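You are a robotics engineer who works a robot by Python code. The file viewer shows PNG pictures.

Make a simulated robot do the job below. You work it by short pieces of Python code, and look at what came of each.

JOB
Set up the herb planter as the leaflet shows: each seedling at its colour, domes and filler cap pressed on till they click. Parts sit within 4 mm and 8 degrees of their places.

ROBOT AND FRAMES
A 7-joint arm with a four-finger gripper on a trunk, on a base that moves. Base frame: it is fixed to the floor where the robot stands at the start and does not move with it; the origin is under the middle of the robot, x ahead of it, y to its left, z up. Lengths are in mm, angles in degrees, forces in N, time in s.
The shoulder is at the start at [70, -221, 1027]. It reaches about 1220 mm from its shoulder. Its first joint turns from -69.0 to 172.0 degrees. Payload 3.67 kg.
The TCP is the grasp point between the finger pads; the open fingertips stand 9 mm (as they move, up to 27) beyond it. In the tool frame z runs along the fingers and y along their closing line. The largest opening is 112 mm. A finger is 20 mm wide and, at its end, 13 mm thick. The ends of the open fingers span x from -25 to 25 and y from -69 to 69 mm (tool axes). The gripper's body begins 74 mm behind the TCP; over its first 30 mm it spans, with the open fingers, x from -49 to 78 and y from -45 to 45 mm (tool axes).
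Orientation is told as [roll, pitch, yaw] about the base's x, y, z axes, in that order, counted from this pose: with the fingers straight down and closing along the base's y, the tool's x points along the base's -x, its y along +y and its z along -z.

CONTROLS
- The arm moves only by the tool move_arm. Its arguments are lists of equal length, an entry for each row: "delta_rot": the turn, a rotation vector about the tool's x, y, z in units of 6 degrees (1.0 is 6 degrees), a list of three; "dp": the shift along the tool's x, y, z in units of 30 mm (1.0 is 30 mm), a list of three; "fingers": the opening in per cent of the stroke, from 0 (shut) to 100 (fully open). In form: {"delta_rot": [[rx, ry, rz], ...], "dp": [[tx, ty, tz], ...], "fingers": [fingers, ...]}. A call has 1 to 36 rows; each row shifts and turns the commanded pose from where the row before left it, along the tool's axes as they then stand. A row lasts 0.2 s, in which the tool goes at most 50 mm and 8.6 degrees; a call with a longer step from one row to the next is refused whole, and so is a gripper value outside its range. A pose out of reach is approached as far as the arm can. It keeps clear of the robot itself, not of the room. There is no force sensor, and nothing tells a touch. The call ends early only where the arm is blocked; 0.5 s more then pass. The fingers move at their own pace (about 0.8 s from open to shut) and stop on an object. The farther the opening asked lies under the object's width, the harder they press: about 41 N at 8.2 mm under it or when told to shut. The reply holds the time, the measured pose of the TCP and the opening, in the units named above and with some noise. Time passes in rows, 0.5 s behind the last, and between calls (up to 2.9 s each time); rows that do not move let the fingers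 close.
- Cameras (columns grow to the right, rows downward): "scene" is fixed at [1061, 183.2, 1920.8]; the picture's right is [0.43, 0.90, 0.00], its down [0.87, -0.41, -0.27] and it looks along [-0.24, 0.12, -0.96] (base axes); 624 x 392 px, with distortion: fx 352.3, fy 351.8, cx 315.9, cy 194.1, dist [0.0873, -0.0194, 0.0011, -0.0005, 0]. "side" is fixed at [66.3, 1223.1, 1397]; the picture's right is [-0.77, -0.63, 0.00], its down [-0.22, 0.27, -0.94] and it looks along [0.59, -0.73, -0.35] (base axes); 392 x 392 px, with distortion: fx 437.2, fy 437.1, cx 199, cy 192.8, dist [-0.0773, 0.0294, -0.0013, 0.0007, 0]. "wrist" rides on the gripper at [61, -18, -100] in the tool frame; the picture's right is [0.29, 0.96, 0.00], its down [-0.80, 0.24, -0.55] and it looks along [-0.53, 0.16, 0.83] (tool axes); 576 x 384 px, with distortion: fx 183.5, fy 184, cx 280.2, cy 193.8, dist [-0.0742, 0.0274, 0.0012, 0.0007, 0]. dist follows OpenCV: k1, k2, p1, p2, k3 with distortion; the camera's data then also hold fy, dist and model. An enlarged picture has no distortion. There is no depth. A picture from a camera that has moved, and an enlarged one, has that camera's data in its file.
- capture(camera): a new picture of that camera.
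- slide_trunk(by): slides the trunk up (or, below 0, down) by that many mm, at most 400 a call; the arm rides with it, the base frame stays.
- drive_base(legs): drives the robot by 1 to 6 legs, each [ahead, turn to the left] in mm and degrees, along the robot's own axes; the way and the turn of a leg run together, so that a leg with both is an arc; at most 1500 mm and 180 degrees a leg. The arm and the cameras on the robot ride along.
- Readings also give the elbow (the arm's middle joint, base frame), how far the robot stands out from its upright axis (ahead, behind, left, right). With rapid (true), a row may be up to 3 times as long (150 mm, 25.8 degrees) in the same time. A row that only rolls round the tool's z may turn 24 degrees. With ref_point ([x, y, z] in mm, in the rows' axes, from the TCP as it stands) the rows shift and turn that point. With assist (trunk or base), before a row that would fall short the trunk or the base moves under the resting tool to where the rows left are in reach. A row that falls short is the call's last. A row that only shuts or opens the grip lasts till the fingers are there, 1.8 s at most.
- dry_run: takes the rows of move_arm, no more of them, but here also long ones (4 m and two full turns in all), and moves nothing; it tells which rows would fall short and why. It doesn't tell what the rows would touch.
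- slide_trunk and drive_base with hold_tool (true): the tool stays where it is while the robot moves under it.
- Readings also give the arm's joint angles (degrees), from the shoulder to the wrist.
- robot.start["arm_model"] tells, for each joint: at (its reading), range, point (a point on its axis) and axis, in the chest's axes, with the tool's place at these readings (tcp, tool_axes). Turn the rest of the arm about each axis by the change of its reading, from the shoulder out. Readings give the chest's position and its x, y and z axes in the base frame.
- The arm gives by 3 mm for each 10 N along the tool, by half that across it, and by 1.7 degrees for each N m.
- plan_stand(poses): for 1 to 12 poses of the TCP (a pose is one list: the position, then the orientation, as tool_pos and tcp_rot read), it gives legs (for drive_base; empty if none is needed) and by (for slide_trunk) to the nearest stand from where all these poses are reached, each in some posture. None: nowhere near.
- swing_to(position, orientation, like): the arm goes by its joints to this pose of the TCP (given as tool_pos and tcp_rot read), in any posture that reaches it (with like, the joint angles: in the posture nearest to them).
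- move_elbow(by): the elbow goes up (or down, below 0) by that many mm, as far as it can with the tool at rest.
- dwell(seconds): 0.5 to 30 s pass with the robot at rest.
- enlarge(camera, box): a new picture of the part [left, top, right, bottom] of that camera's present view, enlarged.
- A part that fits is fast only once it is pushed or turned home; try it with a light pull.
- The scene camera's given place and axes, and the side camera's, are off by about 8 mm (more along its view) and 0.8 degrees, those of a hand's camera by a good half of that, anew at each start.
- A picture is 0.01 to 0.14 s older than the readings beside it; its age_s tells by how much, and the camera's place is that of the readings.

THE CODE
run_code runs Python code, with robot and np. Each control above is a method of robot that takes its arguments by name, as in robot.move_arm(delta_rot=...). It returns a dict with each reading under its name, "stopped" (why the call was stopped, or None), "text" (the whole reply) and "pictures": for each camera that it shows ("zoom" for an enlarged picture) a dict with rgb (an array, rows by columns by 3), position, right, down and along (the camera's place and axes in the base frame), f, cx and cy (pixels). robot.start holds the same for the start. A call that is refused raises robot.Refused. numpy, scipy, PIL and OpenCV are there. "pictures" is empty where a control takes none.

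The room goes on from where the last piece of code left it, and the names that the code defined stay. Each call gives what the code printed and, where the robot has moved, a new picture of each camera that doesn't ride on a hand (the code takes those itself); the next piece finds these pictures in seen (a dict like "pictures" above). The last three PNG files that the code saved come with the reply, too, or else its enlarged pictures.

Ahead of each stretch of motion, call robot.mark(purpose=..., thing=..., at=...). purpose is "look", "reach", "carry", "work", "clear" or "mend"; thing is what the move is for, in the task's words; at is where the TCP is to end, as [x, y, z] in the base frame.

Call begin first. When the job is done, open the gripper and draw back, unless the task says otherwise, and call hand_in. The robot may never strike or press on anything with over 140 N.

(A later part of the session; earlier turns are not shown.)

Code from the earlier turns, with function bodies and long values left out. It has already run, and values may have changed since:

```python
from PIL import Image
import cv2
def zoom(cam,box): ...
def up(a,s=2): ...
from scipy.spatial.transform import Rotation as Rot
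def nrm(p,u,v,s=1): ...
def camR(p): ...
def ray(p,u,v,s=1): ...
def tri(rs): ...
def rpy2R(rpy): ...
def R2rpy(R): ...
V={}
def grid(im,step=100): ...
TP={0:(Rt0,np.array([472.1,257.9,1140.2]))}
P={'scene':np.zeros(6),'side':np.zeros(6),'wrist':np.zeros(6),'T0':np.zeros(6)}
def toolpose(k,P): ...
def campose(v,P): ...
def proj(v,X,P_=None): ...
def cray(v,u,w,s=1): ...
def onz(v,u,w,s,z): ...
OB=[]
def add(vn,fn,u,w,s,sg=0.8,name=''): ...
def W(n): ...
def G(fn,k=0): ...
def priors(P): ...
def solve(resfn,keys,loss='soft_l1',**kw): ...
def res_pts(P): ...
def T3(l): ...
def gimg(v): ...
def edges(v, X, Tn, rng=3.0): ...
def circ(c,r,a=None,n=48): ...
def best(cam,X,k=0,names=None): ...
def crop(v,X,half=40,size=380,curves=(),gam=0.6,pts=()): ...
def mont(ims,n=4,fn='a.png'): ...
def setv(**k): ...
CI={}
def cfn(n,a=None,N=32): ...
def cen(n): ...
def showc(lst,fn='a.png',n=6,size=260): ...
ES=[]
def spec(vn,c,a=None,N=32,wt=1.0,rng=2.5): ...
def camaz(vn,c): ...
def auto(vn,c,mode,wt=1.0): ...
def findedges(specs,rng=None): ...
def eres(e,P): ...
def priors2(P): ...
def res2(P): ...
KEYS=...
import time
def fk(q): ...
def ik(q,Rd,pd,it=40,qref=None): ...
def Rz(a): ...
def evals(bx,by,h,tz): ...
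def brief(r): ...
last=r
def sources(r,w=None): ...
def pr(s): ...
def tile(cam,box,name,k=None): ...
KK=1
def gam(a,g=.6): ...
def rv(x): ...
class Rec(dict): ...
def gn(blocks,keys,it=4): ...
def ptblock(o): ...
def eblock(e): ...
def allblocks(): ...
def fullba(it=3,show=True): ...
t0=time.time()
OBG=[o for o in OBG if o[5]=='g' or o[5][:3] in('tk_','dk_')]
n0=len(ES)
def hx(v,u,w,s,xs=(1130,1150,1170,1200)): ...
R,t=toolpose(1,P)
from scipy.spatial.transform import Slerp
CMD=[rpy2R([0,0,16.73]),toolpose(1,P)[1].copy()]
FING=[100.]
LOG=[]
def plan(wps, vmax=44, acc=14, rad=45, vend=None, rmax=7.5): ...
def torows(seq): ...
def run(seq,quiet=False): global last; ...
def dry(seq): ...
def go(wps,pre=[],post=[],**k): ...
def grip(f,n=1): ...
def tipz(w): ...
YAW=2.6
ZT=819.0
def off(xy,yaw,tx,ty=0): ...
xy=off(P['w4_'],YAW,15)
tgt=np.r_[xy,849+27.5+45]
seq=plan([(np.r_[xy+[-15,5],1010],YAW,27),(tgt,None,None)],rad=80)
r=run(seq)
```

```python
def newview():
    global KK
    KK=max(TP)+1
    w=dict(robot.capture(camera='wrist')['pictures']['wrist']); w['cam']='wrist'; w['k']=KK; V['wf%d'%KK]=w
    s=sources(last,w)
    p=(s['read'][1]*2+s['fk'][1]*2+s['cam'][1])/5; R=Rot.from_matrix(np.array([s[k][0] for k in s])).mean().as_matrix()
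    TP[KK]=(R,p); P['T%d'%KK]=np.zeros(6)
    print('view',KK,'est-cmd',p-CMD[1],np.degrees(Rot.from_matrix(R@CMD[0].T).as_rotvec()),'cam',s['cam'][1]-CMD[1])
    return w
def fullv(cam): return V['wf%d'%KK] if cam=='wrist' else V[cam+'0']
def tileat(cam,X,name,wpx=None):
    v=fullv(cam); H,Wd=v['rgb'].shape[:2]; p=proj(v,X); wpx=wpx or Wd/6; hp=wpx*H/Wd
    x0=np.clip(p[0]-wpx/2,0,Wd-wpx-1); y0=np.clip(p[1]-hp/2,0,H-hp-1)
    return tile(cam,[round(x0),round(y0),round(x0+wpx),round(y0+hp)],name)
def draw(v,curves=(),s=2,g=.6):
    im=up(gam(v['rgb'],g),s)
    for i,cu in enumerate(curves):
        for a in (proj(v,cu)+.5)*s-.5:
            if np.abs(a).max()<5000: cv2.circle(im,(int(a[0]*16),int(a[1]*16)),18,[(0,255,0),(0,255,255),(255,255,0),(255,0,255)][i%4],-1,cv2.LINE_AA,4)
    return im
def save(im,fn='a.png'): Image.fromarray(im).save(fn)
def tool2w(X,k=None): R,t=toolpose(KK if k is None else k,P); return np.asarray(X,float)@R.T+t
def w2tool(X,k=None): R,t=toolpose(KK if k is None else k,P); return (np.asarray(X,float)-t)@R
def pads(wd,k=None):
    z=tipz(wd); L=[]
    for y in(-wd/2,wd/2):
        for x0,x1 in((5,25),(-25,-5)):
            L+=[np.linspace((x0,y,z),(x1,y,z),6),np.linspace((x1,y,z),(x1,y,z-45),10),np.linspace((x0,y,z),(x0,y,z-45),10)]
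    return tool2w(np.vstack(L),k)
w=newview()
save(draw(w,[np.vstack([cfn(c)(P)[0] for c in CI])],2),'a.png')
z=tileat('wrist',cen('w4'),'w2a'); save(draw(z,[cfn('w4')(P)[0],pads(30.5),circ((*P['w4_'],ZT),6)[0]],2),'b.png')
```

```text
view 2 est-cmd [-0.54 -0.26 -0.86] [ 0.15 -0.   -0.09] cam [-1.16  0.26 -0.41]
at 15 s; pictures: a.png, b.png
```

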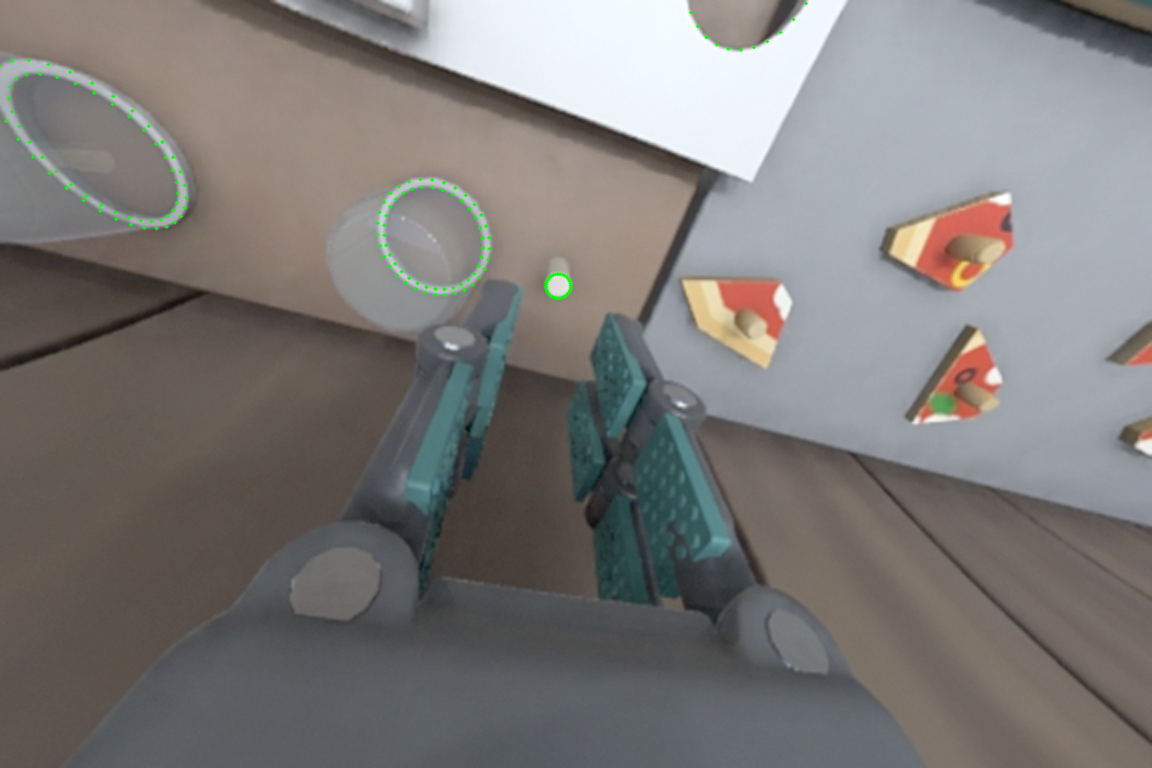

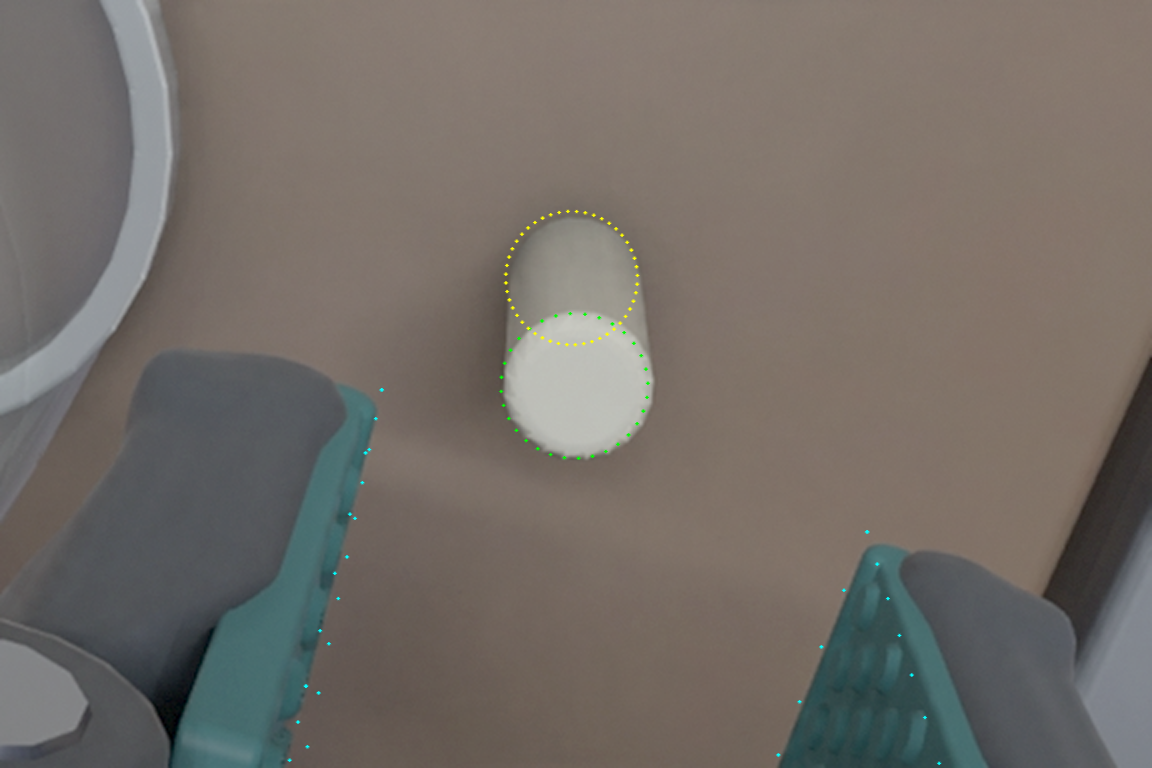

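```python
n0=len(ES); auto('w2a','w4','all')
tileat('wrist',cen('d4i'),'w2b'); auto('w2b','d4i','all'); auto('w2b','d4o','all')
tileat('wrist',cen('d3i'),'w2c',120); auto('w2c','d3i','all'); auto('w2c','d3o','all')
tileat('wrist',cen('h4'),'w2d'); auto('w2d','h4','all')
findedges(ES[n0:],4); fullba(2,False); findedges(ES[n0:],2.5); fullba(2)
def bias(): return toolpose(KK,P)[1]-CMD[1]
b=bias(); print('bias',b)
tgt=np.r_[off(P['w4_'],YAW,15),P['wick'][0]-14+tipz(12)]-b
r=go([(tgt,None,None)],post=[],vmax=25)
robot.mark(purpose='reach',thing='wick',at=tgt.tolist())
r=run(grip(5))
w=newview(); z=tileat('wrist',cen('w4'),'w3a'); save(draw(z,[cfn('w4')(P)[0],pads(12),circ((*P['w4_'],ZT),6)[0]],2),'b.png')
z=tileat('side',cen('w4'),'s3a'); save(draw(z,[cfn('w4')(P)[0],pads(12)],2),'a.png')
```

```text
scene [-2.9   5.33 -0.3  -0.4  -0.26 -0.05] [1.69 1.06 1.1  0.08 0.05 0.05]
side [-3.37 -4.92  0.67  0.47  0.42  0.62] [1.08 1.04 0.68 0.02 0.05 0.02]
wrist [ 6.69  0.98  2.9  -0.36  0.81  0.16] [0.18 0.15 0.47 0.04 0.05 0.05]
g [  5.26  24.83  56.74   8.97 -36.5   26.14  69.22 -40.19  26.23  27.86 -77.37] [0.12 0.12 0.16 0.4  0.44 0.17 0.19 0.45 0.21 0.23 0.48]
sock [834.28   6.63  10.52] [0.57 0.05 0.04]
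wick [848.63   5.87] [0.57 0.02]
hole [840.38  24.17   6.22  11.7 ] [0.57 0.05 0.08 0.08]
s1_ [719.25  76.57] [0.63 0.66]
s4_ [709.95 280.52] [0.52 0.51]
w4_ [1061.63  597.16] [0.61 0.55]
T0 [ 0.03 -0.03 -0.24  0.03 -0.02  0.02] [0.54 0.54 0.27 0.04 0.04 0.04]
T1 [-0.15  0.2  -0.03 -0.03  0.01 -0.06] [0.51 0.52 0.28 0.04 0.04 0.04]
T2 [ 0.18 -0.17  0.27  0.02 -0.    0.05] [0.58 0.55 0.31 0.04 0.05 0.04]
bias [-0.35 -0.43 -0.59]
rows 5 t 16.6 stopped None cmd [1076.97  598.27  861.86] [0.  0.  2.6] w 30.5 q [93.5, 17.6, 72.4, 57.8, 101.9, 77.8, -127.4] elbow [778.0, 230.3, 1175.4]
   read [ 0.63 -3.27  0.34] [ 0.2   0.01 -0.1 ]  fk [ 1.05 -2.06  0.33] [ 0.14 -0.01 -0.07]
rows 1 t 17.1 stopped None cmd [1076.97  598.27  861.86] [0.  0.  2.6] w 11.9 q [93.5, 17.6, 72.4, 58.0, 101.9, 77.7, -127.3] elbow [779.9, 228.2, 1178.4]
   read [-0.47 -1.37  0.24] [ 0.2   0.01 -0.1 ]  fk [-0.37 -0.63 -0.04] [ 0.21 -0.01  0.02]
view 3 est-cmd [-0.6  -0.91 -0.1 ] [ 0.19  0.   -0.06] cam [-1.32 -0.55 -0.91]
at 17 s; pictures: scene, side, b.png, a.png
```

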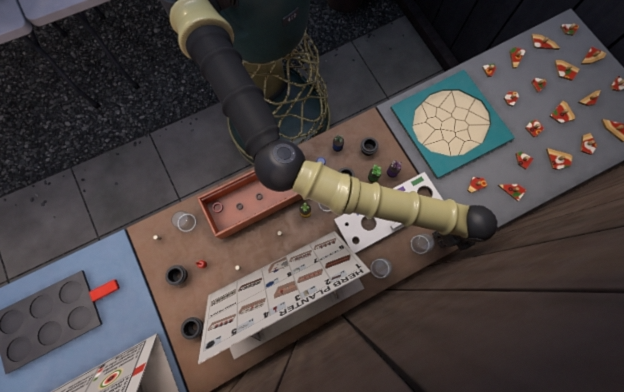

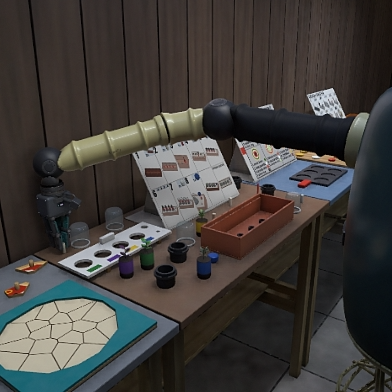

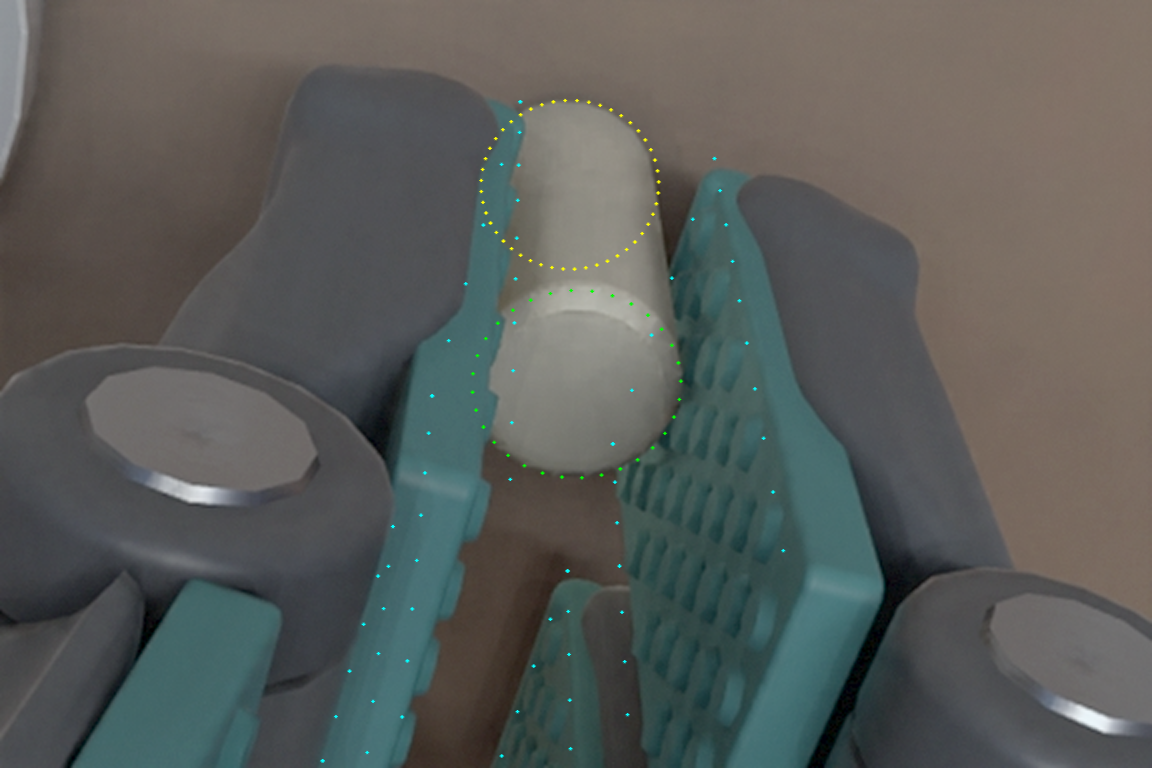

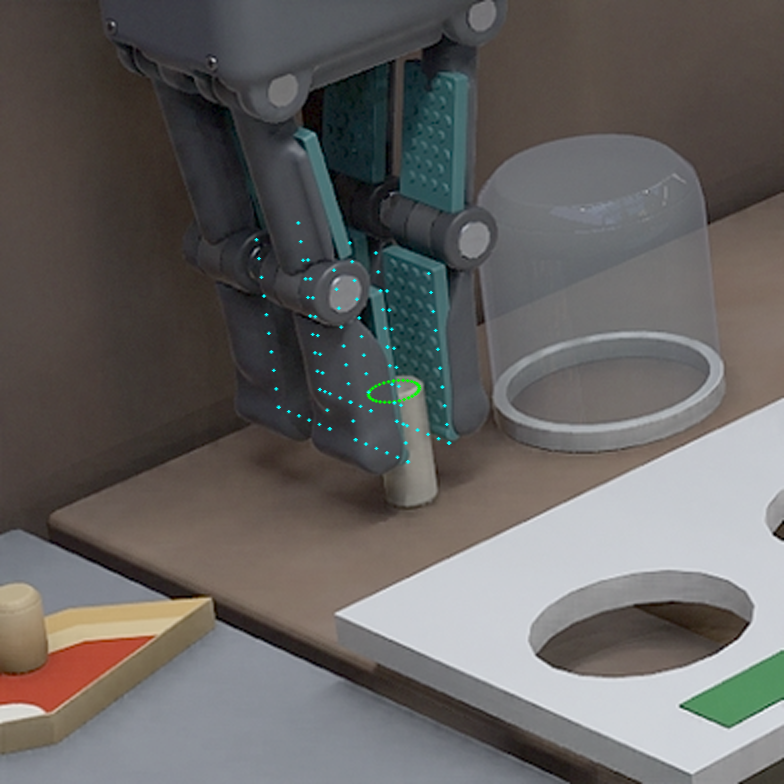

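```python
def fitc(vn,c0,z,rs,arcs=None,rng=(6,3,2),free_r=False,N=40,pol=None):
    v=V[vn]; P['_c']=np.array(c0[:2],float); P['_r']=np.array(rs,float)
    R,t=campose(v,P); az=np.degrees(np.arctan2(t[1]-c0[1],t[0]-c0[0]))
    zs=z if np.ndim(z) else [z]*len(rs)
    sp=[]
    for i in range(len(rs)):
        aa=[None] if arcs is None or arcs[i] is None else ([arcs[i]] if np.isscalar(arcs[i][0]) else arcs[i])
        for a in aa:
            a2=None if a is None else (az+a[0],az+a[1]); n=N if a is None else max(5,int(N*abs(a[1]-a[0])/360))
            sp.append(dict(v=vn,fn=lambda P,i=i,a2=a2,n=n:circ((P['_c'][0],P['_c'][1],zs[i]),P['_r'][i],a2,n),wt=1,rng=3))
    for g in rng:
        findedges(sp,g); gn([eblock(e) for e in sp],['_c']+(['_r'] if free_r else []),3)
    rr=np.concatenate([eres(e,P)*.6 for e in sp])
    return P['_c'].copy(),P['_r'].copy(),round(float(np.median(np.abs(rr))),2)
c,r_,e=fitc('w3a',P['w4_'],P['wick'][0],[5.87],[[(-50,70),(110,230)]]); print(c,e)
HW=w2tool(np.r_[c,P['wick'][0]]); print('wick top in tool',HW)
def hold(n): return grip(FING[0],n)
def tcp_for(Xw,Xt,yaw): return np.array(Xw)-rpy2R([0,0,yaw])@Xt
tgt=tcp_for(np.r_[P['s4_'],P['sock'][0]+30+16],HW,YAW)-[-.4,-.4,-.3]
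robot.mark(purpose='carry',thing='wick',at=(tgt-[0,0,28]).tolist())
r=go([(np.r_[CMD[1][:2],985],None,None),(np.r_[tgt[:2],985],None,None),(tgt,None,None)],rad=55,post=[])
w=newview(); z=tileat('wrist',cen('s4i'),'w4a'); Xw=tool2w(HW)
save(draw(z,[cfn('s4i')(P)[0],cfn('s4o')(P)[0],circ(Xw,5.87)[0],circ(Xw-[0,0,29],5.87)[0]],2),'b.png')
save(draw(w,[np.vstack([cfn(c)(P)[0] for c in CI])],2),'a.png')
```

```text
[1061.22  597.03] 0.36
wick top in tool [15.15  0.29 13.13]
rows 20 t 21.6 stopped None cmd [725.49 281.31 893.72] [0.  0.  2.6] w 11.9 q [107.4, 67.0, 64.8, 132.1, 88.9, 78.6, -102.0] elbow [609.5, -179.0, 1209.4]
   read [-0.89 -1.11 -0.12] [ 0.2   0.01 -0.1 ]  fk [ 0.84 -0.77 -0.04] [ 0.19 -0.03 -0.18]
view 4 est-cmd [-0.58 -0.67 -0.08] [ 0.21  0.02 -0.12] cam [-2.78  0.4  -0.1 ]
at 22 s; pictures: scene, side, b.png, a.png
```

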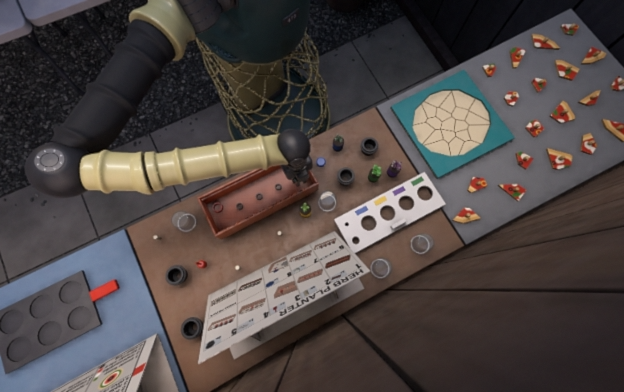

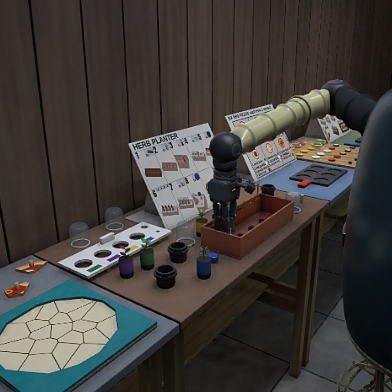

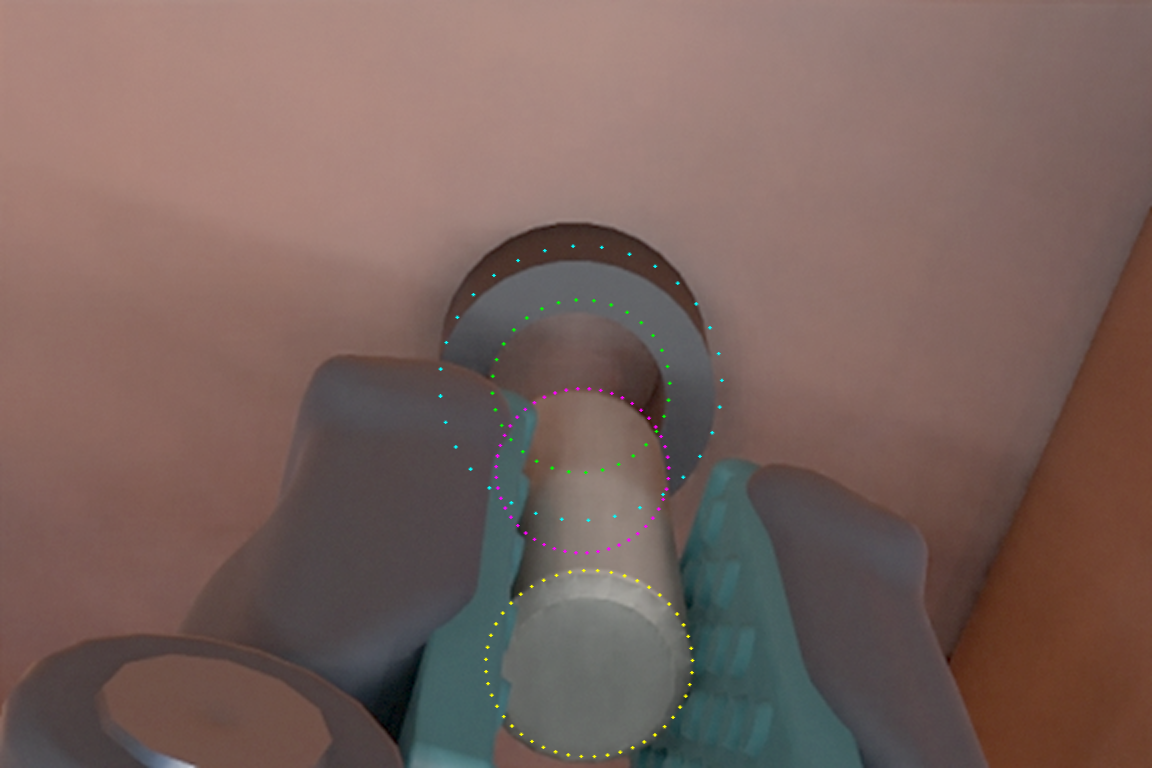

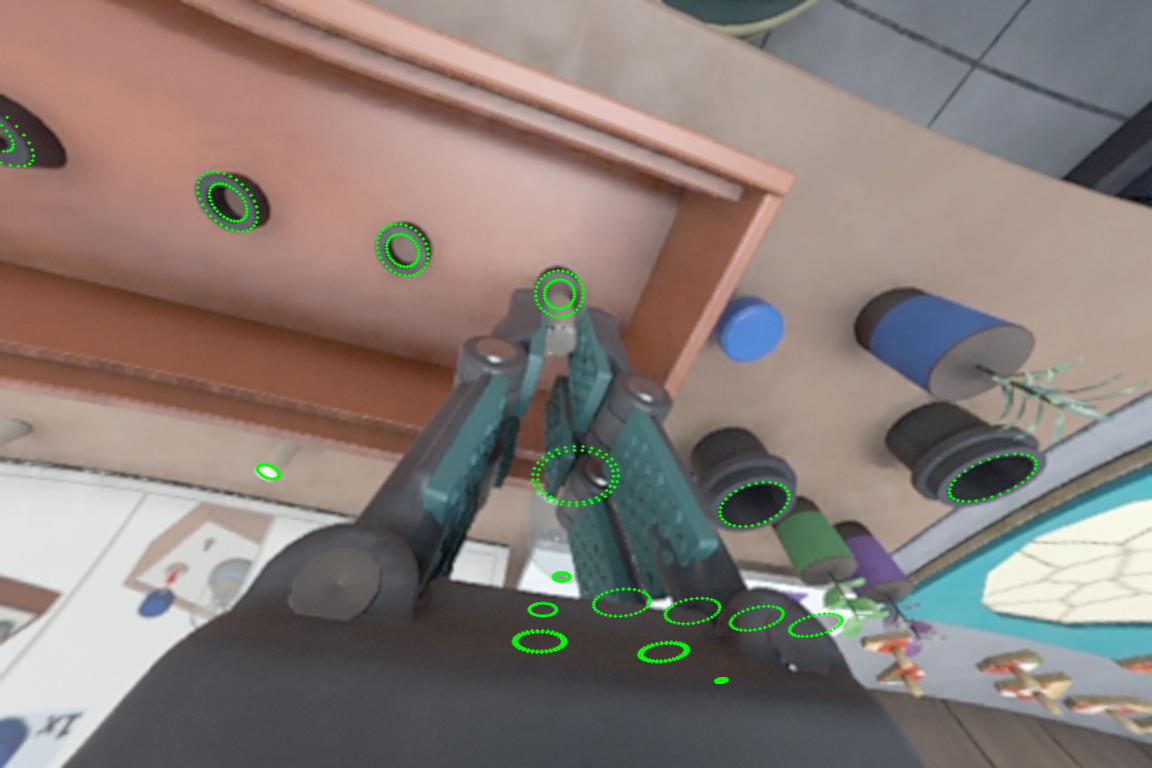

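```python
print(fitc('w4a',P['s4_'],P['sock'][0],[6.63,10.52],[[(-60,90)],[(-70,130)]],rng=(9,4,2)))
z=tileat('wrist',cen('s4i'),'w4a2'); print(z['position'],V['w4a']['position'],z['age_s'])
print(fitc('w4a2',P['s4_'],P['sock'][0],[6.63,10.52],[[(-60,90)],[(-70,130)]],rng=(9,4,2)))
n0=len(ES)
auto('w4a2','s4i',(-60,90)); auto('w4a2','s4o',(-70,130))
for c in('s3','s2'):
    tileat('wrist',cen(c+'i'),'w4'+c); auto('w4'+c,c+'i','all'); auto('w4'+c,c+'o','all')
for c in('potAi','potBi','w3'):
    tileat('wrist',cen(c),'w4'+c); auto('w4'+c,c,'all')
P['T4'][:2]=P['s4_']-P['_c']
findedges(ES[n0:],5); fullba(2,False); findedges(ES[n0:],2.5); fullba(2)
showc([(e['v'],e['name']) for e in ES[n0:]],n=5,size=300)
print('bias',bias()); Xw=tool2w(HW); Xb=tool2w(HW+[0,0,30]); print(Xw,Xb,P['s4_'])
```

```text
(array([711.05, 280.47]), array([ 6.63, 10.52]), 0.27)
[662.7 260.4 993.6] [662.7 260.4 993.6] 0.025
(array([711.05, 280.47]), array([ 6.63, 10.52]), 0.28)
scene [-2.51  5.76 -0.37 -0.4  -0.28 -0.06] [1.62 1.01 1.05 0.08 0.05 0.05]
side [-3.09 -5.41  0.69  0.47  0.41  0.62] [1.04 1.   0.66 0.02 0.05 0.02]
wrist [ 6.68  0.96  2.96 -0.36  0.81  0.15] [0.17 0.14 0.46 0.04 0.04 0.04]
g [  5.26  24.82  56.71   8.97 -36.47  26.15  69.18 -40.18  26.23  27.85 -77.34] [0.12 0.12 0.16 0.4  0.44 0.17 0.19 0.45 0.21 0.23 0.48]
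sock [834.5    6.75  10.49] [0.53 0.02 0.02]
wick [848.81   5.89] [0.53 0.02]
hole [840.59  24.16   6.22  11.69] [0.53 0.05 0.08 0.08]
s1_ [719.57  76.61] [0.53 0.54]
s4_ [710.3  280.56] [0.43 0.41]
w4_ [1061.72  597.12] [0.54 0.51]
T1 [ 0.04 -0.    0.09 -0.03  0.02 -0.06] [0.49 0.5  0.27 0.04 0.04 0.03]
T2 [ 0.25 -0.19  0.48  0.02  0.    0.06] [0.52 0.51 0.26 0.04 0.05 0.04]
T3 [0. 0. 0. 0. 0. 0.] [0.7  0.7  0.4  0.06 0.06 0.06]
T4 [-0.6   0.2  -0.47  0.01 -0.02  0.  ] [0.4  0.41 0.25 0.04 0.05 0.03]
bias [-1.17 -0.47 -0.56]
[709.17 280.53 880.03] [709.17 280.65 850.03] [710.3  280.56]
at 22 s; pictures: a.png
```

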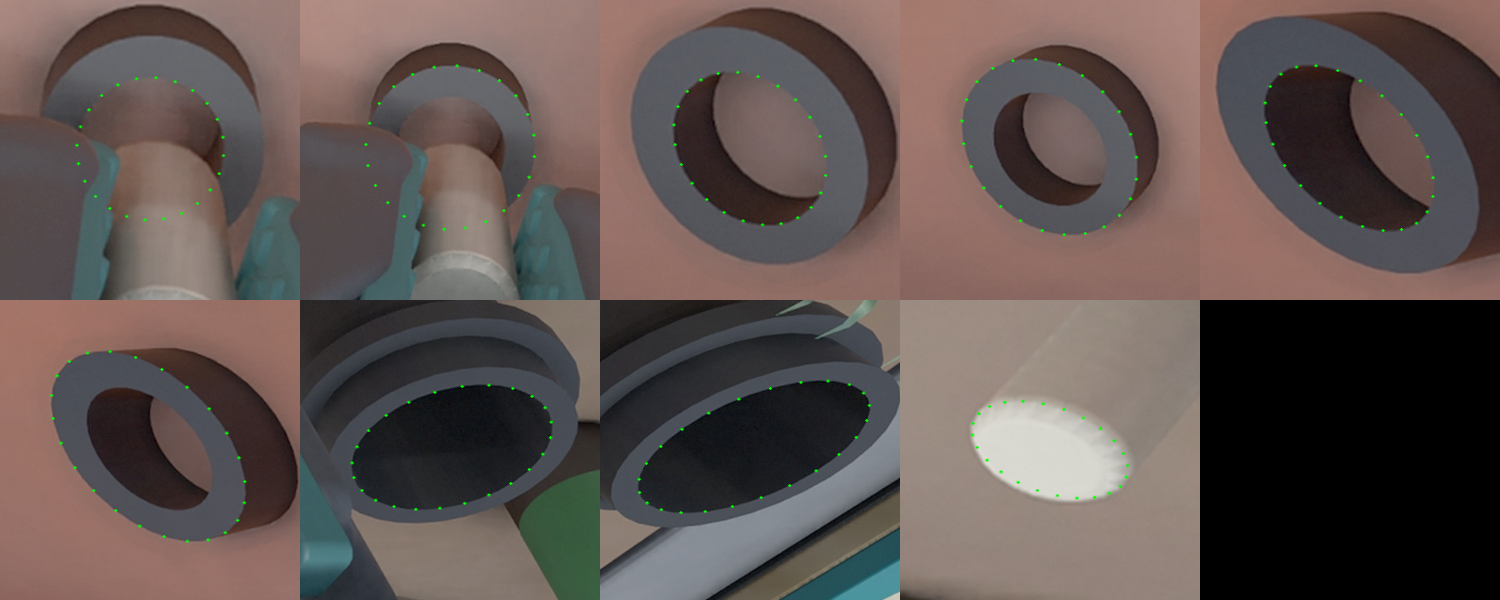

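```python
d=np.r_[P['s4_']-Xb[:2],-13.5]
r=go([(CMD[1]+d*[1,1,.5],None,None),(CMD[1]+d,None,None)],vmax=8,rad=3)
w=newview(); z=tileat('wrist',cen('s4i'),'w5a')
c,_,e=fitc('w5a',P['s4_'],P['sock'][0],[6.75,10.49],[[(-60,60)],[(-70,120)]],rng=(9,4,2)); Xw=tool2w(HW);Xb=tool2w(HW+[0,0,30]); print(c,e,Xb,c-Xb[:2])
save(draw(z,[circ(np.r_[c,P['sock'][0]],6.75)[0],circ(np.r_[c,P['sock'][0]],10.49)[0],circ(Xw,5.87)[0],circ(Xw-[0,0,29],5.87)[0]],2),'b.png')
```

```text
rows 3 t 22.6 stopped None cmd [726.62 281.22 880.22] [0.  0.  2.6] w 11.9 q [106.5, 66.9, 64.0, 131.7, 87.7, 77.6, -102.2] elbow [612.5, -174.6, 1202.6]
   read [ 0.58 -1.02  1.08] [ 0.2   0.01 -0.1 ]  fk [ 1.56 -2.    0.38] [ 0.16  0.04 -0.11]
view 5 est-cmd [ 0.78 -1.71  0.67] [ 0.16  0.02 -0.09] cam [-0.38 -2.54  0.43]
[711.17 280.35] 0.07 [712.24 279.26 837.76] [-1.07  1.1 ]
at 23 s; pictures: scene, side, b.png
```

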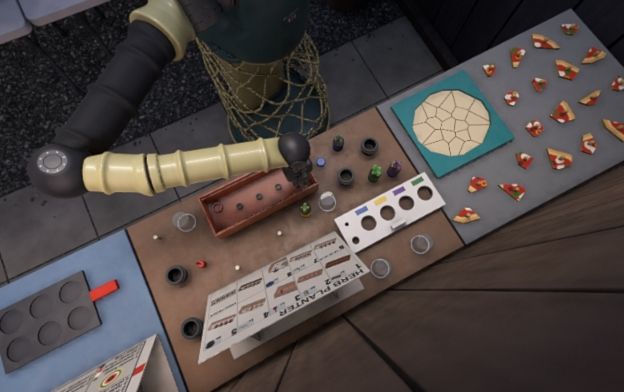

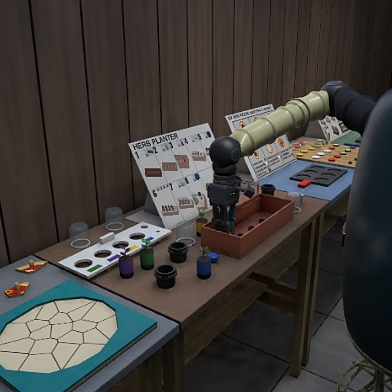

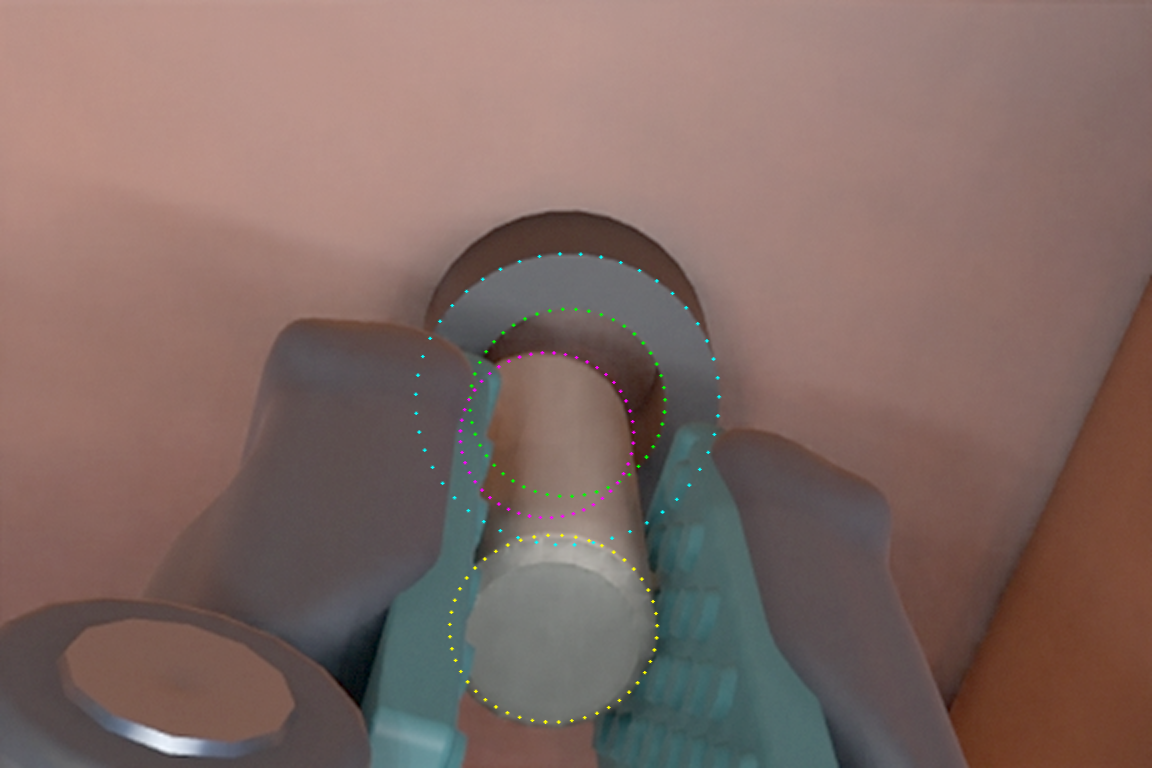

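```python
def meas_sock(name,cn):
    z=tileat('wrist',cen(cn+'i'),name)
    c,_,e=fitc(name,P[cn+'_'],P['sock'][0],[6.75,10.49],[[(-60,60)],[(-70,120)]],rng=(12,6,3,2)); Xw=tool2w(HW);Xb=tool2w(HW+[0,0,30]); print(z['position'],c,e,Xb,'need',c-Xb[:2])
    save(draw(z,[circ(np.r_[c,P['sock'][0]],6.75)[0],circ(np.r_[c,P['sock'][0]],10.49)[0],circ(Xw,5.87)[0],circ(Xw-[0,0,29],5.87)[0]],1.5),'b.png')
    return c-Xb[:2],Xb
print(V['w5a']['position']); meas_sock('w5b','s4'); print(last['text'])
```

```text
[666.1 257.6 980.6]
[666.1 257.6 980.6] [711.17 280.35] 0.07 [712.24 279.26 837.76] need [-1.07  1.1 ]
t: 22.6
tool_pos: [727.2, 280.2, 881.3]
tcp_rot: [0.2, 0.0, 2.5]
width: 11.9
joint angles: [106.5, 66.9, 64.0, 131.7, 87.7, 77.6, -102.2]
elbow: [612.5, -174.6, 1202.6]
joints allow a turn about the tool's z of: [270.0, -70.0]
trunk travel left (down, up): [-605.0, 235.0]
robot x, y, heading: [129.4, 394.4, 16.7]
stands out: [598.0, 280.0, 300.0, 775.0]
chest position: [129.6, 394.6, 1154.5]
chest axes: [[0.9578, 0.2875, -0.0002], [-0.2875, 0.9578, 0.0005], [0.0003, -0.0005, 1.0]]
at 23 s; pictures: b.png
```

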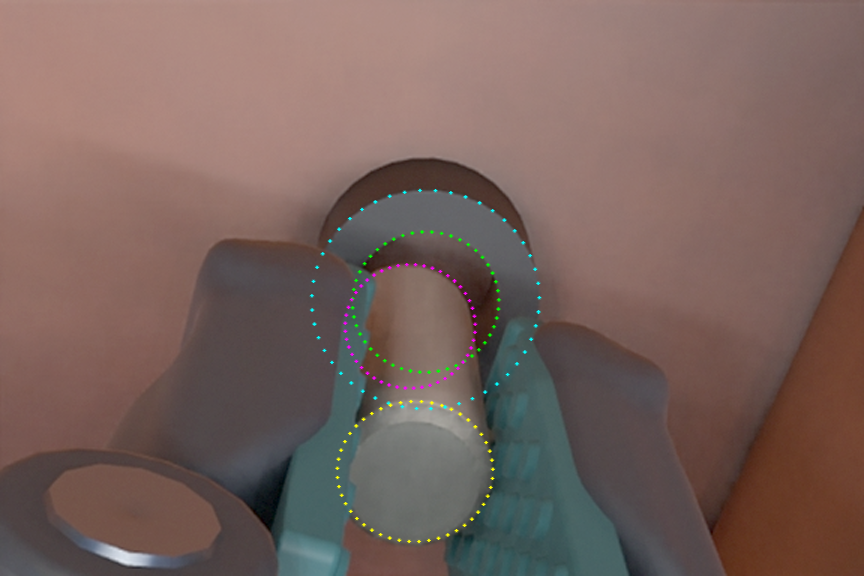

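```python
last=robot.dwell(seconds=0.5); brief(last); w=newview(); need,Xb=meas_sock('w6a','s4')
```

```text
{'stopped': None, 't': 23.1, 'tool_pos': [727.1, 280.1, 881.4], 'tcp_rot': [0.2, 0.0, 2.5], 'width': 11.9, 'joint angles': [106.5, 66.9, 64.0, 131.8, 87.7, 77.6, -102.2], 'elbow': [612.5, -174.6, 1202.6], 'robot x, y, heading': [129.4, 394.4, 16.7], 'chest position': [129.6, 394.5, 1154.5]}
view 6 est-cmd [ 0.39 -1.72  0.75] [ 0.17  0.02 -0.06] cam [-0.36 -2.73  0.54]
[666.1 257.4 980.7] [710.8 280.6] 0.08 [711.85 279.24 837.83] need [-1.05  1.36]
at 23 s; pictures: scene, side, b.png
```

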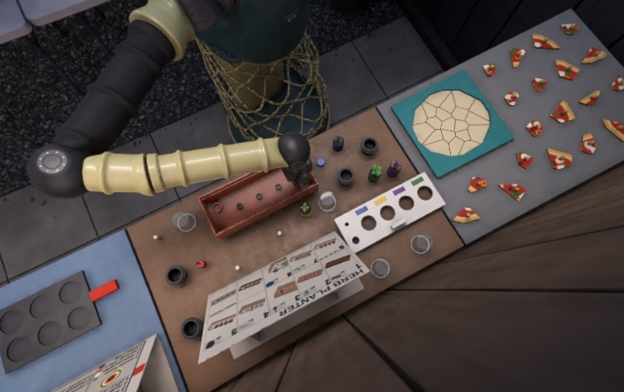

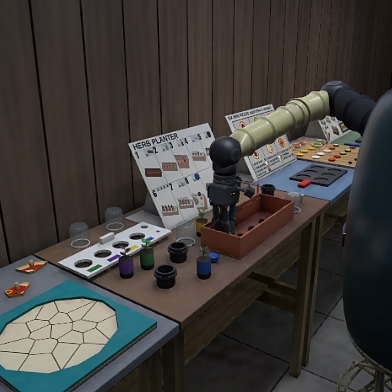

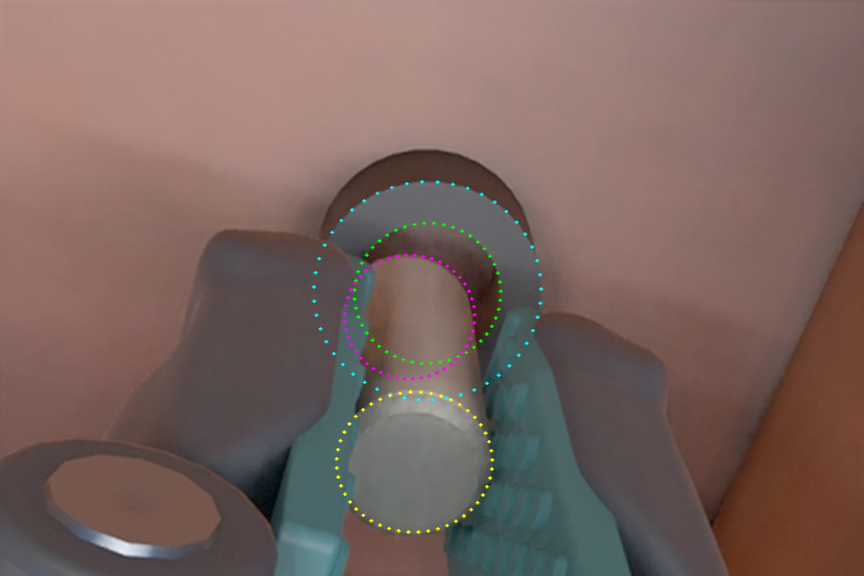

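```python
def step(d,n=2,f=None,dR=None):
    R0_=CMD[0]; return [(CMD[1]+np.array(d,float)*(i+1)/n,R0_.copy() if dR is None else rv(np.array(dR)*(i+1)/n)@R0_,FING[0] if f is None else f) for i in range(n)]
r=run(step([need[0],need[1],-2.0],2)); w=newview(); need,Xb=meas_sock('w7a','s4')
```

```text
rows 2 t 23.7 stopped None cmd [725.57 282.57 878.22] [0.  0.  2.6] w 11.9 q [106.4, 66.6, 63.9, 131.8, 87.5, 77.4, -101.8] elbow [614.2, -176.2, 1204.5]
   read [ 0.43 -0.77  0.28] [ 0.2   0.01 -0.1 ]  fk [ 1.58 -1.04  0.92] [ 0.16 -0.01 -0.09]
view 7 est-cmd [ 0.66 -0.65  0.4 ] [ 0.2  -0.02 -0.1 ] cam [-0.74  0.37 -0.38]
[664.6 261.7 977.7] [711.41 280.82] 0.08 [711.09 281.71 835.48] need [ 0.32 -0.89]
at 24 s; pictures: scene, side, b.png
```

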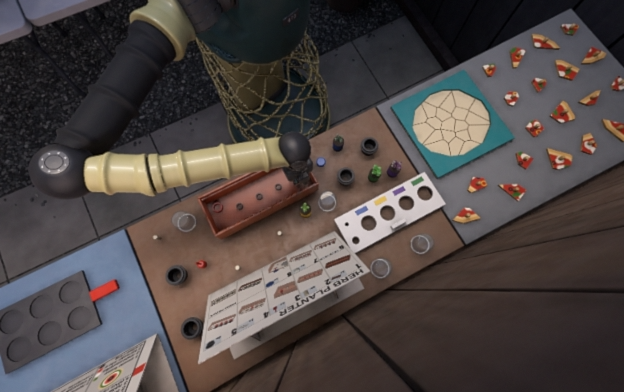

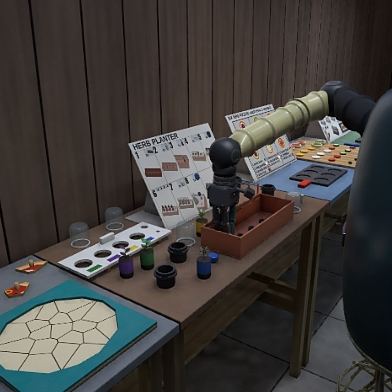

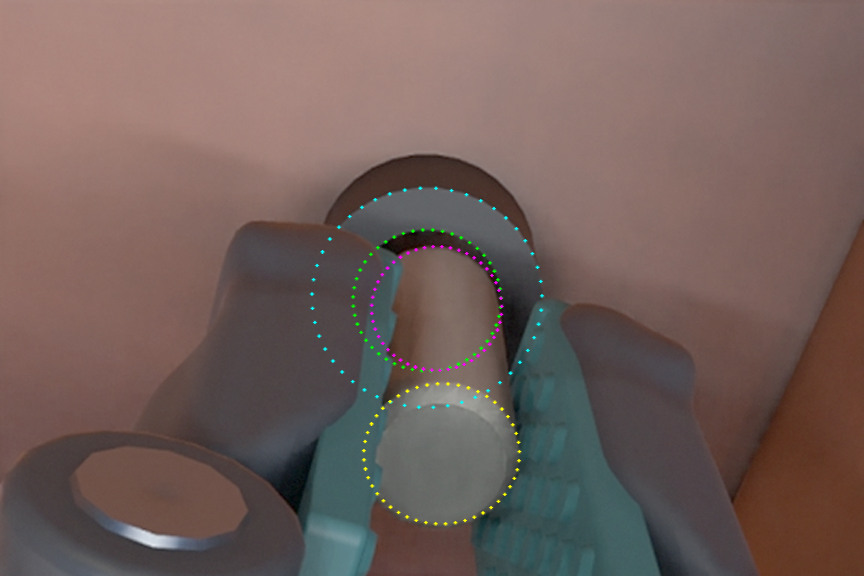

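```python
r=run(step([0.1,-0.4,-1.2],1)+[(CMD[1]+[0.1,-0.4,-z_],CMD[0].copy(),FING[0]) for z_ in(3,5)]); w=newview(); need,Xb=meas_sock('w8a','s4')
```

```text
rows 3 t 24.9 stopped None cmd [725.67 282.17 873.22] [0.  0.  2.6] w 11.9 q [105.0, 66.8, 64.6, 131.8, 86.7, 77.3, -101.8] elbow [614.2, -178.6, 1200.2]
   read [ 0.03 -1.57  0.38] [ 0.2   0.01 -0.1 ]  fk [ 0.72 -1.26 -0.29] [ 0.22  0.02 -0.04]
view 8 est-cmd [-0.18 -1.38 -0.18] [ 0.22 -0.01 -0.06] cam [-2.44 -1.25 -1.07]
[663.  259.6 972. ] [710.5  280.58] 0.06 [710.35 280.58 829.91] need [ 0.15 -0.  ]
at 25 s; pictures: scene, side, b.png
```

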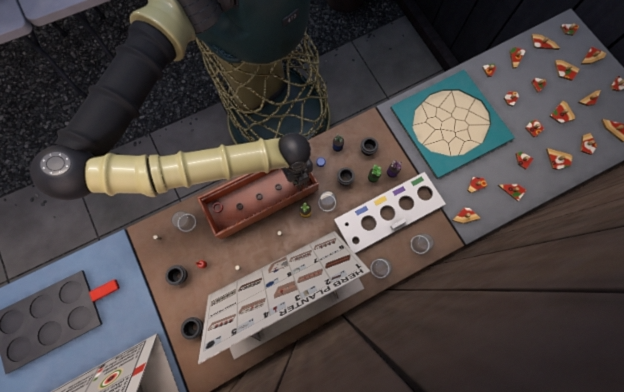

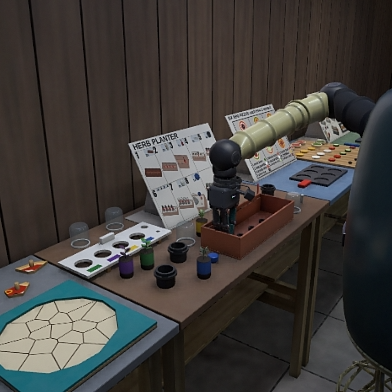

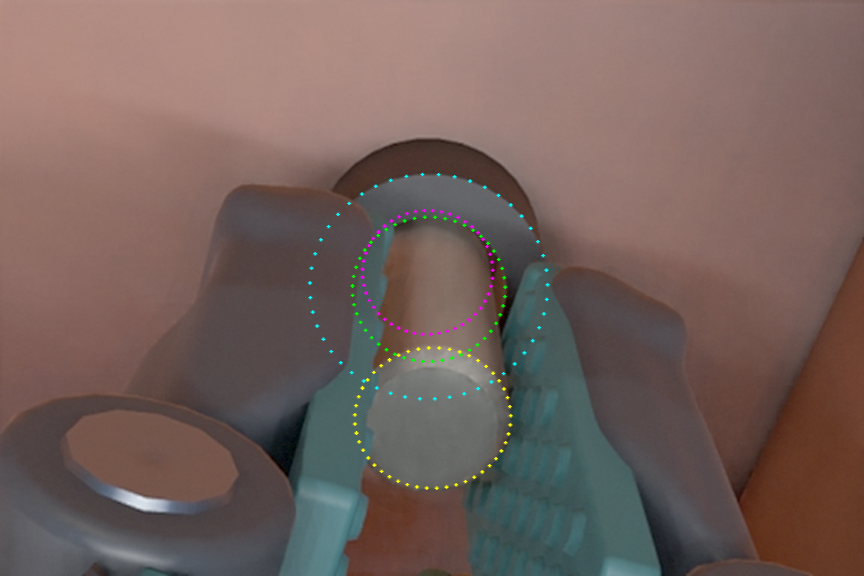

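```python
r=run(step([0,0,-7.6],3)); w=newview(); need,Xb=meas_sock('w9a','s4')
robot.mark(purpose='clear',thing='wick',at=(CMD[1]+[0,0,50]).tolist())
r=run(grip(20),quiet=True)
BIAS=np.array([-.3,-1.0,-.1])
def pickwick(n,yaw=YAW,H=955,via=[]):
    global HW
    tgt=np.r_[off(P[n+'_'],yaw,15),P['wick'][0]-14+tipz(12)]-BIAS
    robot.mark(purpose='reach',thing='wick',at=tgt.tolist())
    go([(np.r_[CMD[1][:2],H],None,None)]+via+[(np.r_[tgt[:2],H-10],yaw,28),(tgt,None,None)],rad=40)
    run(grip(5)); newview(); nm='wk%d'%KK; z=tileat('wrist',cen(n),nm)
    c,r_,e=fitc(nm,P[n+'_'],P['wick'][0],[5.89],[[(-50,70),(110,230)]],rng=(12,6,3,2)); HW=w2tool(np.r_[c,P['wick'][0]]); print(c,P[n+'_'],e,'wick top in tool',HW)
    Xw=tool2w(HW); save(draw(z,[circ(Xw,5.87)[0],circ(Xw-[0,0,29],5.87)[0]],1.5),'a.png')
pickwick('w3')
z=tileat('side',cen('s4i'),'tmp'); save(draw(z,[circ((*P['s4_'],853),6)[0]],1.5),'c.png')
```

```text
rows 3 t 25.7 stopped None cmd [725.67 282.17 865.62] [0.  0.  2.6] w 11.9 q [104.6, 66.7, 64.3, 131.4, 86.3, 76.8, -101.9] elbow [614.7, -174.4, 1197.7]
   read [ 0.63 -1.87  2.18] [ 0.3   0.11 -0.1 ]  fk [ 2.55 -1.59  2.19] [ 0.28  0.04 -0.17]
view 9 est-cmd [ 0.98 -1.68  2.07] [ 0.3   0.08 -0.12] cam [-1.46 -1.47  1.62]
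[664.2 259.3 967.2] [710.96 280.52] 0.04 [711.44 280.36 824.58] need [-0.48  0.16]
rows 13 t 30.0 stopped None cmd [870.41 157.94 861.56] [0.  0.  2.6] w 30.5 q [104.9, 72.6, 64.1, 112.7, 89.6, 77.6, -126.7] elbow [577.2, -209.0, 1186.5]
   read [-0.71 -1.54  0.14] [-0.1 -0.1 -0. ]  fk [-0.17 -0.85  0.14] [ 0.01  0.03 -0.05]
rows 1 t 31.1 stopped None cmd [870.41 157.94 861.56] [0.  0.  2.6] w 12.1 q [104.9, 72.6, 64.1, 112.7, 89.6, 77.6, -126.8] elbow [576.8, -208.5, 1186.8]
   read [-0.91 -2.04  0.14] [0. 0. 0.]  fk [-0.18 -0.78  0.14] [-0.    0.04  0.05]
view 10 est-cmd [-0.9  -1.16  0.03] [-0.01  0.02  0.  ] cam [-2.31 -0.18 -0.39]
[856.19 156.26] [855.13 156.26] 0.29 wick top in tool [13.33  0.09 12.79]
at 31 s; pictures: scene, side, b.png, a.png, c.png
```

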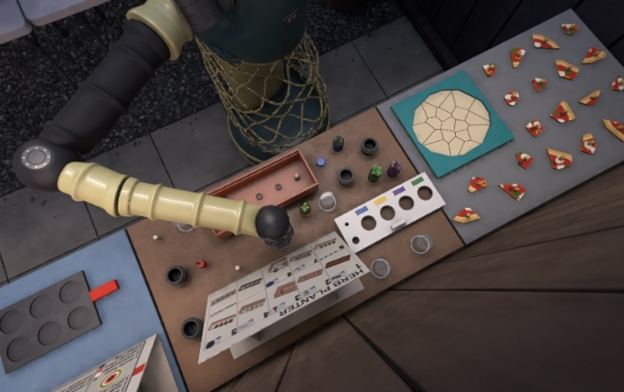

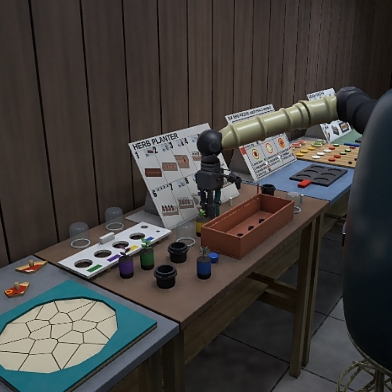

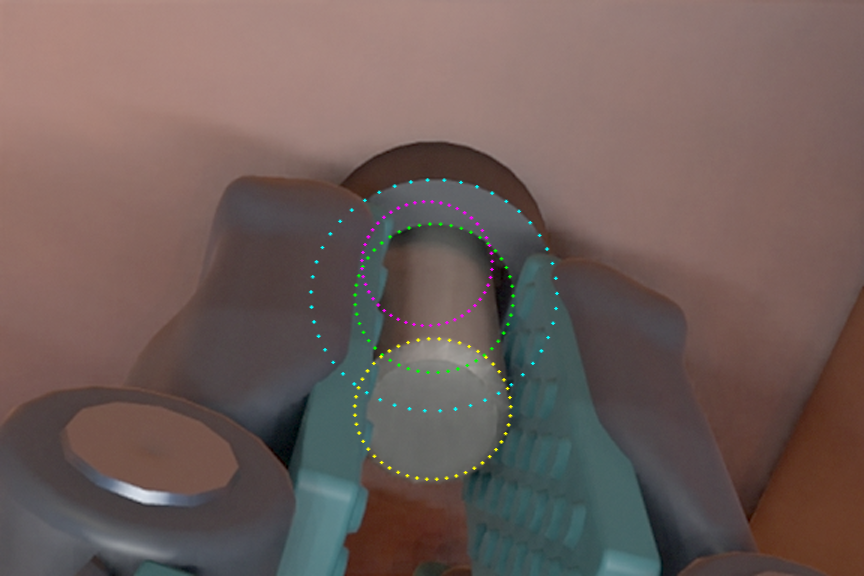

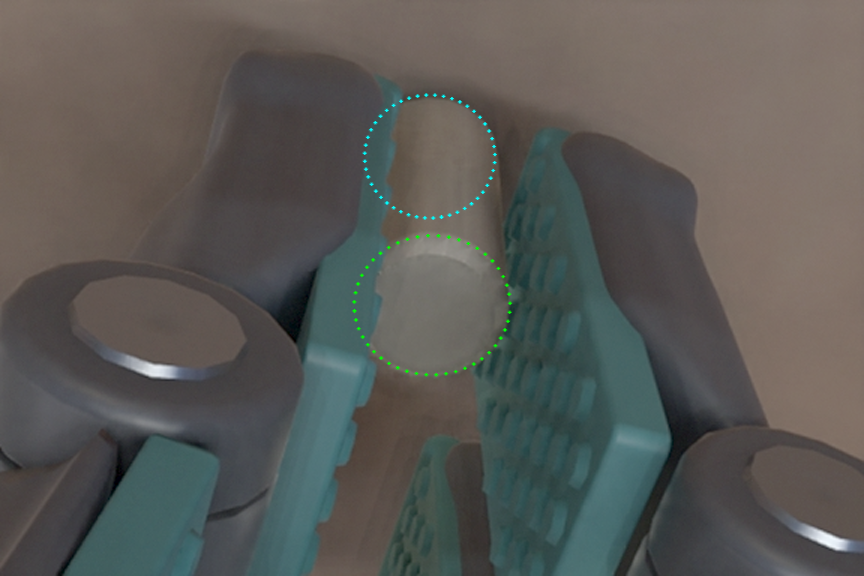

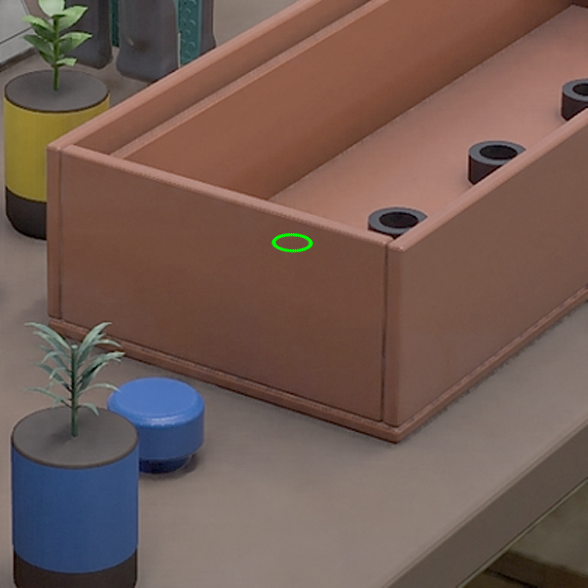

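```python
ZF=824.5
def hoverwick(sn,yaw=YAW,H=958,bias=(0,-1.4,0.2),via=[]):
    tgt=tcp_for(np.r_[P[sn+'_'],P['sock'][0]+30+3.5],HW,yaw)-bias
    robot.mark(purpose='carry',thing='wick',at=(tgt-[0,0,13.5]).tolist())
    go([(np.r_[CMD[1][:2],H],None,None)]+via+[(np.r_[tgt[:2],H],yaw,None),(tgt,None,None)],rad=36,vend=(12,6))
    newview(); return meas_sock('ws%d'%KK,sn)
need,Xb=hoverwick('s3')
print(fitc('ws%d'%KK,tool2w(HW),tool2w(HW)[2],[5.89],[[(-50,70),(110,230)]])[0]-tool2w(HW)[:2])
```

```text
rows 14 t 34.2 stopped None cmd [726.69 214.46 880.59] [0.  0.  2.6] w 12.1 q [107.5, 75.8, 63.3, 132.6, 86.6, 80.1, -109.7] elbow [553.0, -226.7, 1189.1]
   read [-0.69 -1.26  1.11] [0. 0. 0.]  fk [-0.99 -1.18  1.47] [-0.04  0.1  -0.09]
view 11 est-cmd [-1.15 -1.21  1.18] [-0.03  0.05 -0.05] cam [-2.36 -1.18  0.73]
[664.3 192.5 981.4] [713.64 212.75] 0.12 [712.18 212.72 838.99] need [1.45 0.03]
[-0.15 -0.08]
at 34 s; pictures: scene, side, b.png
```

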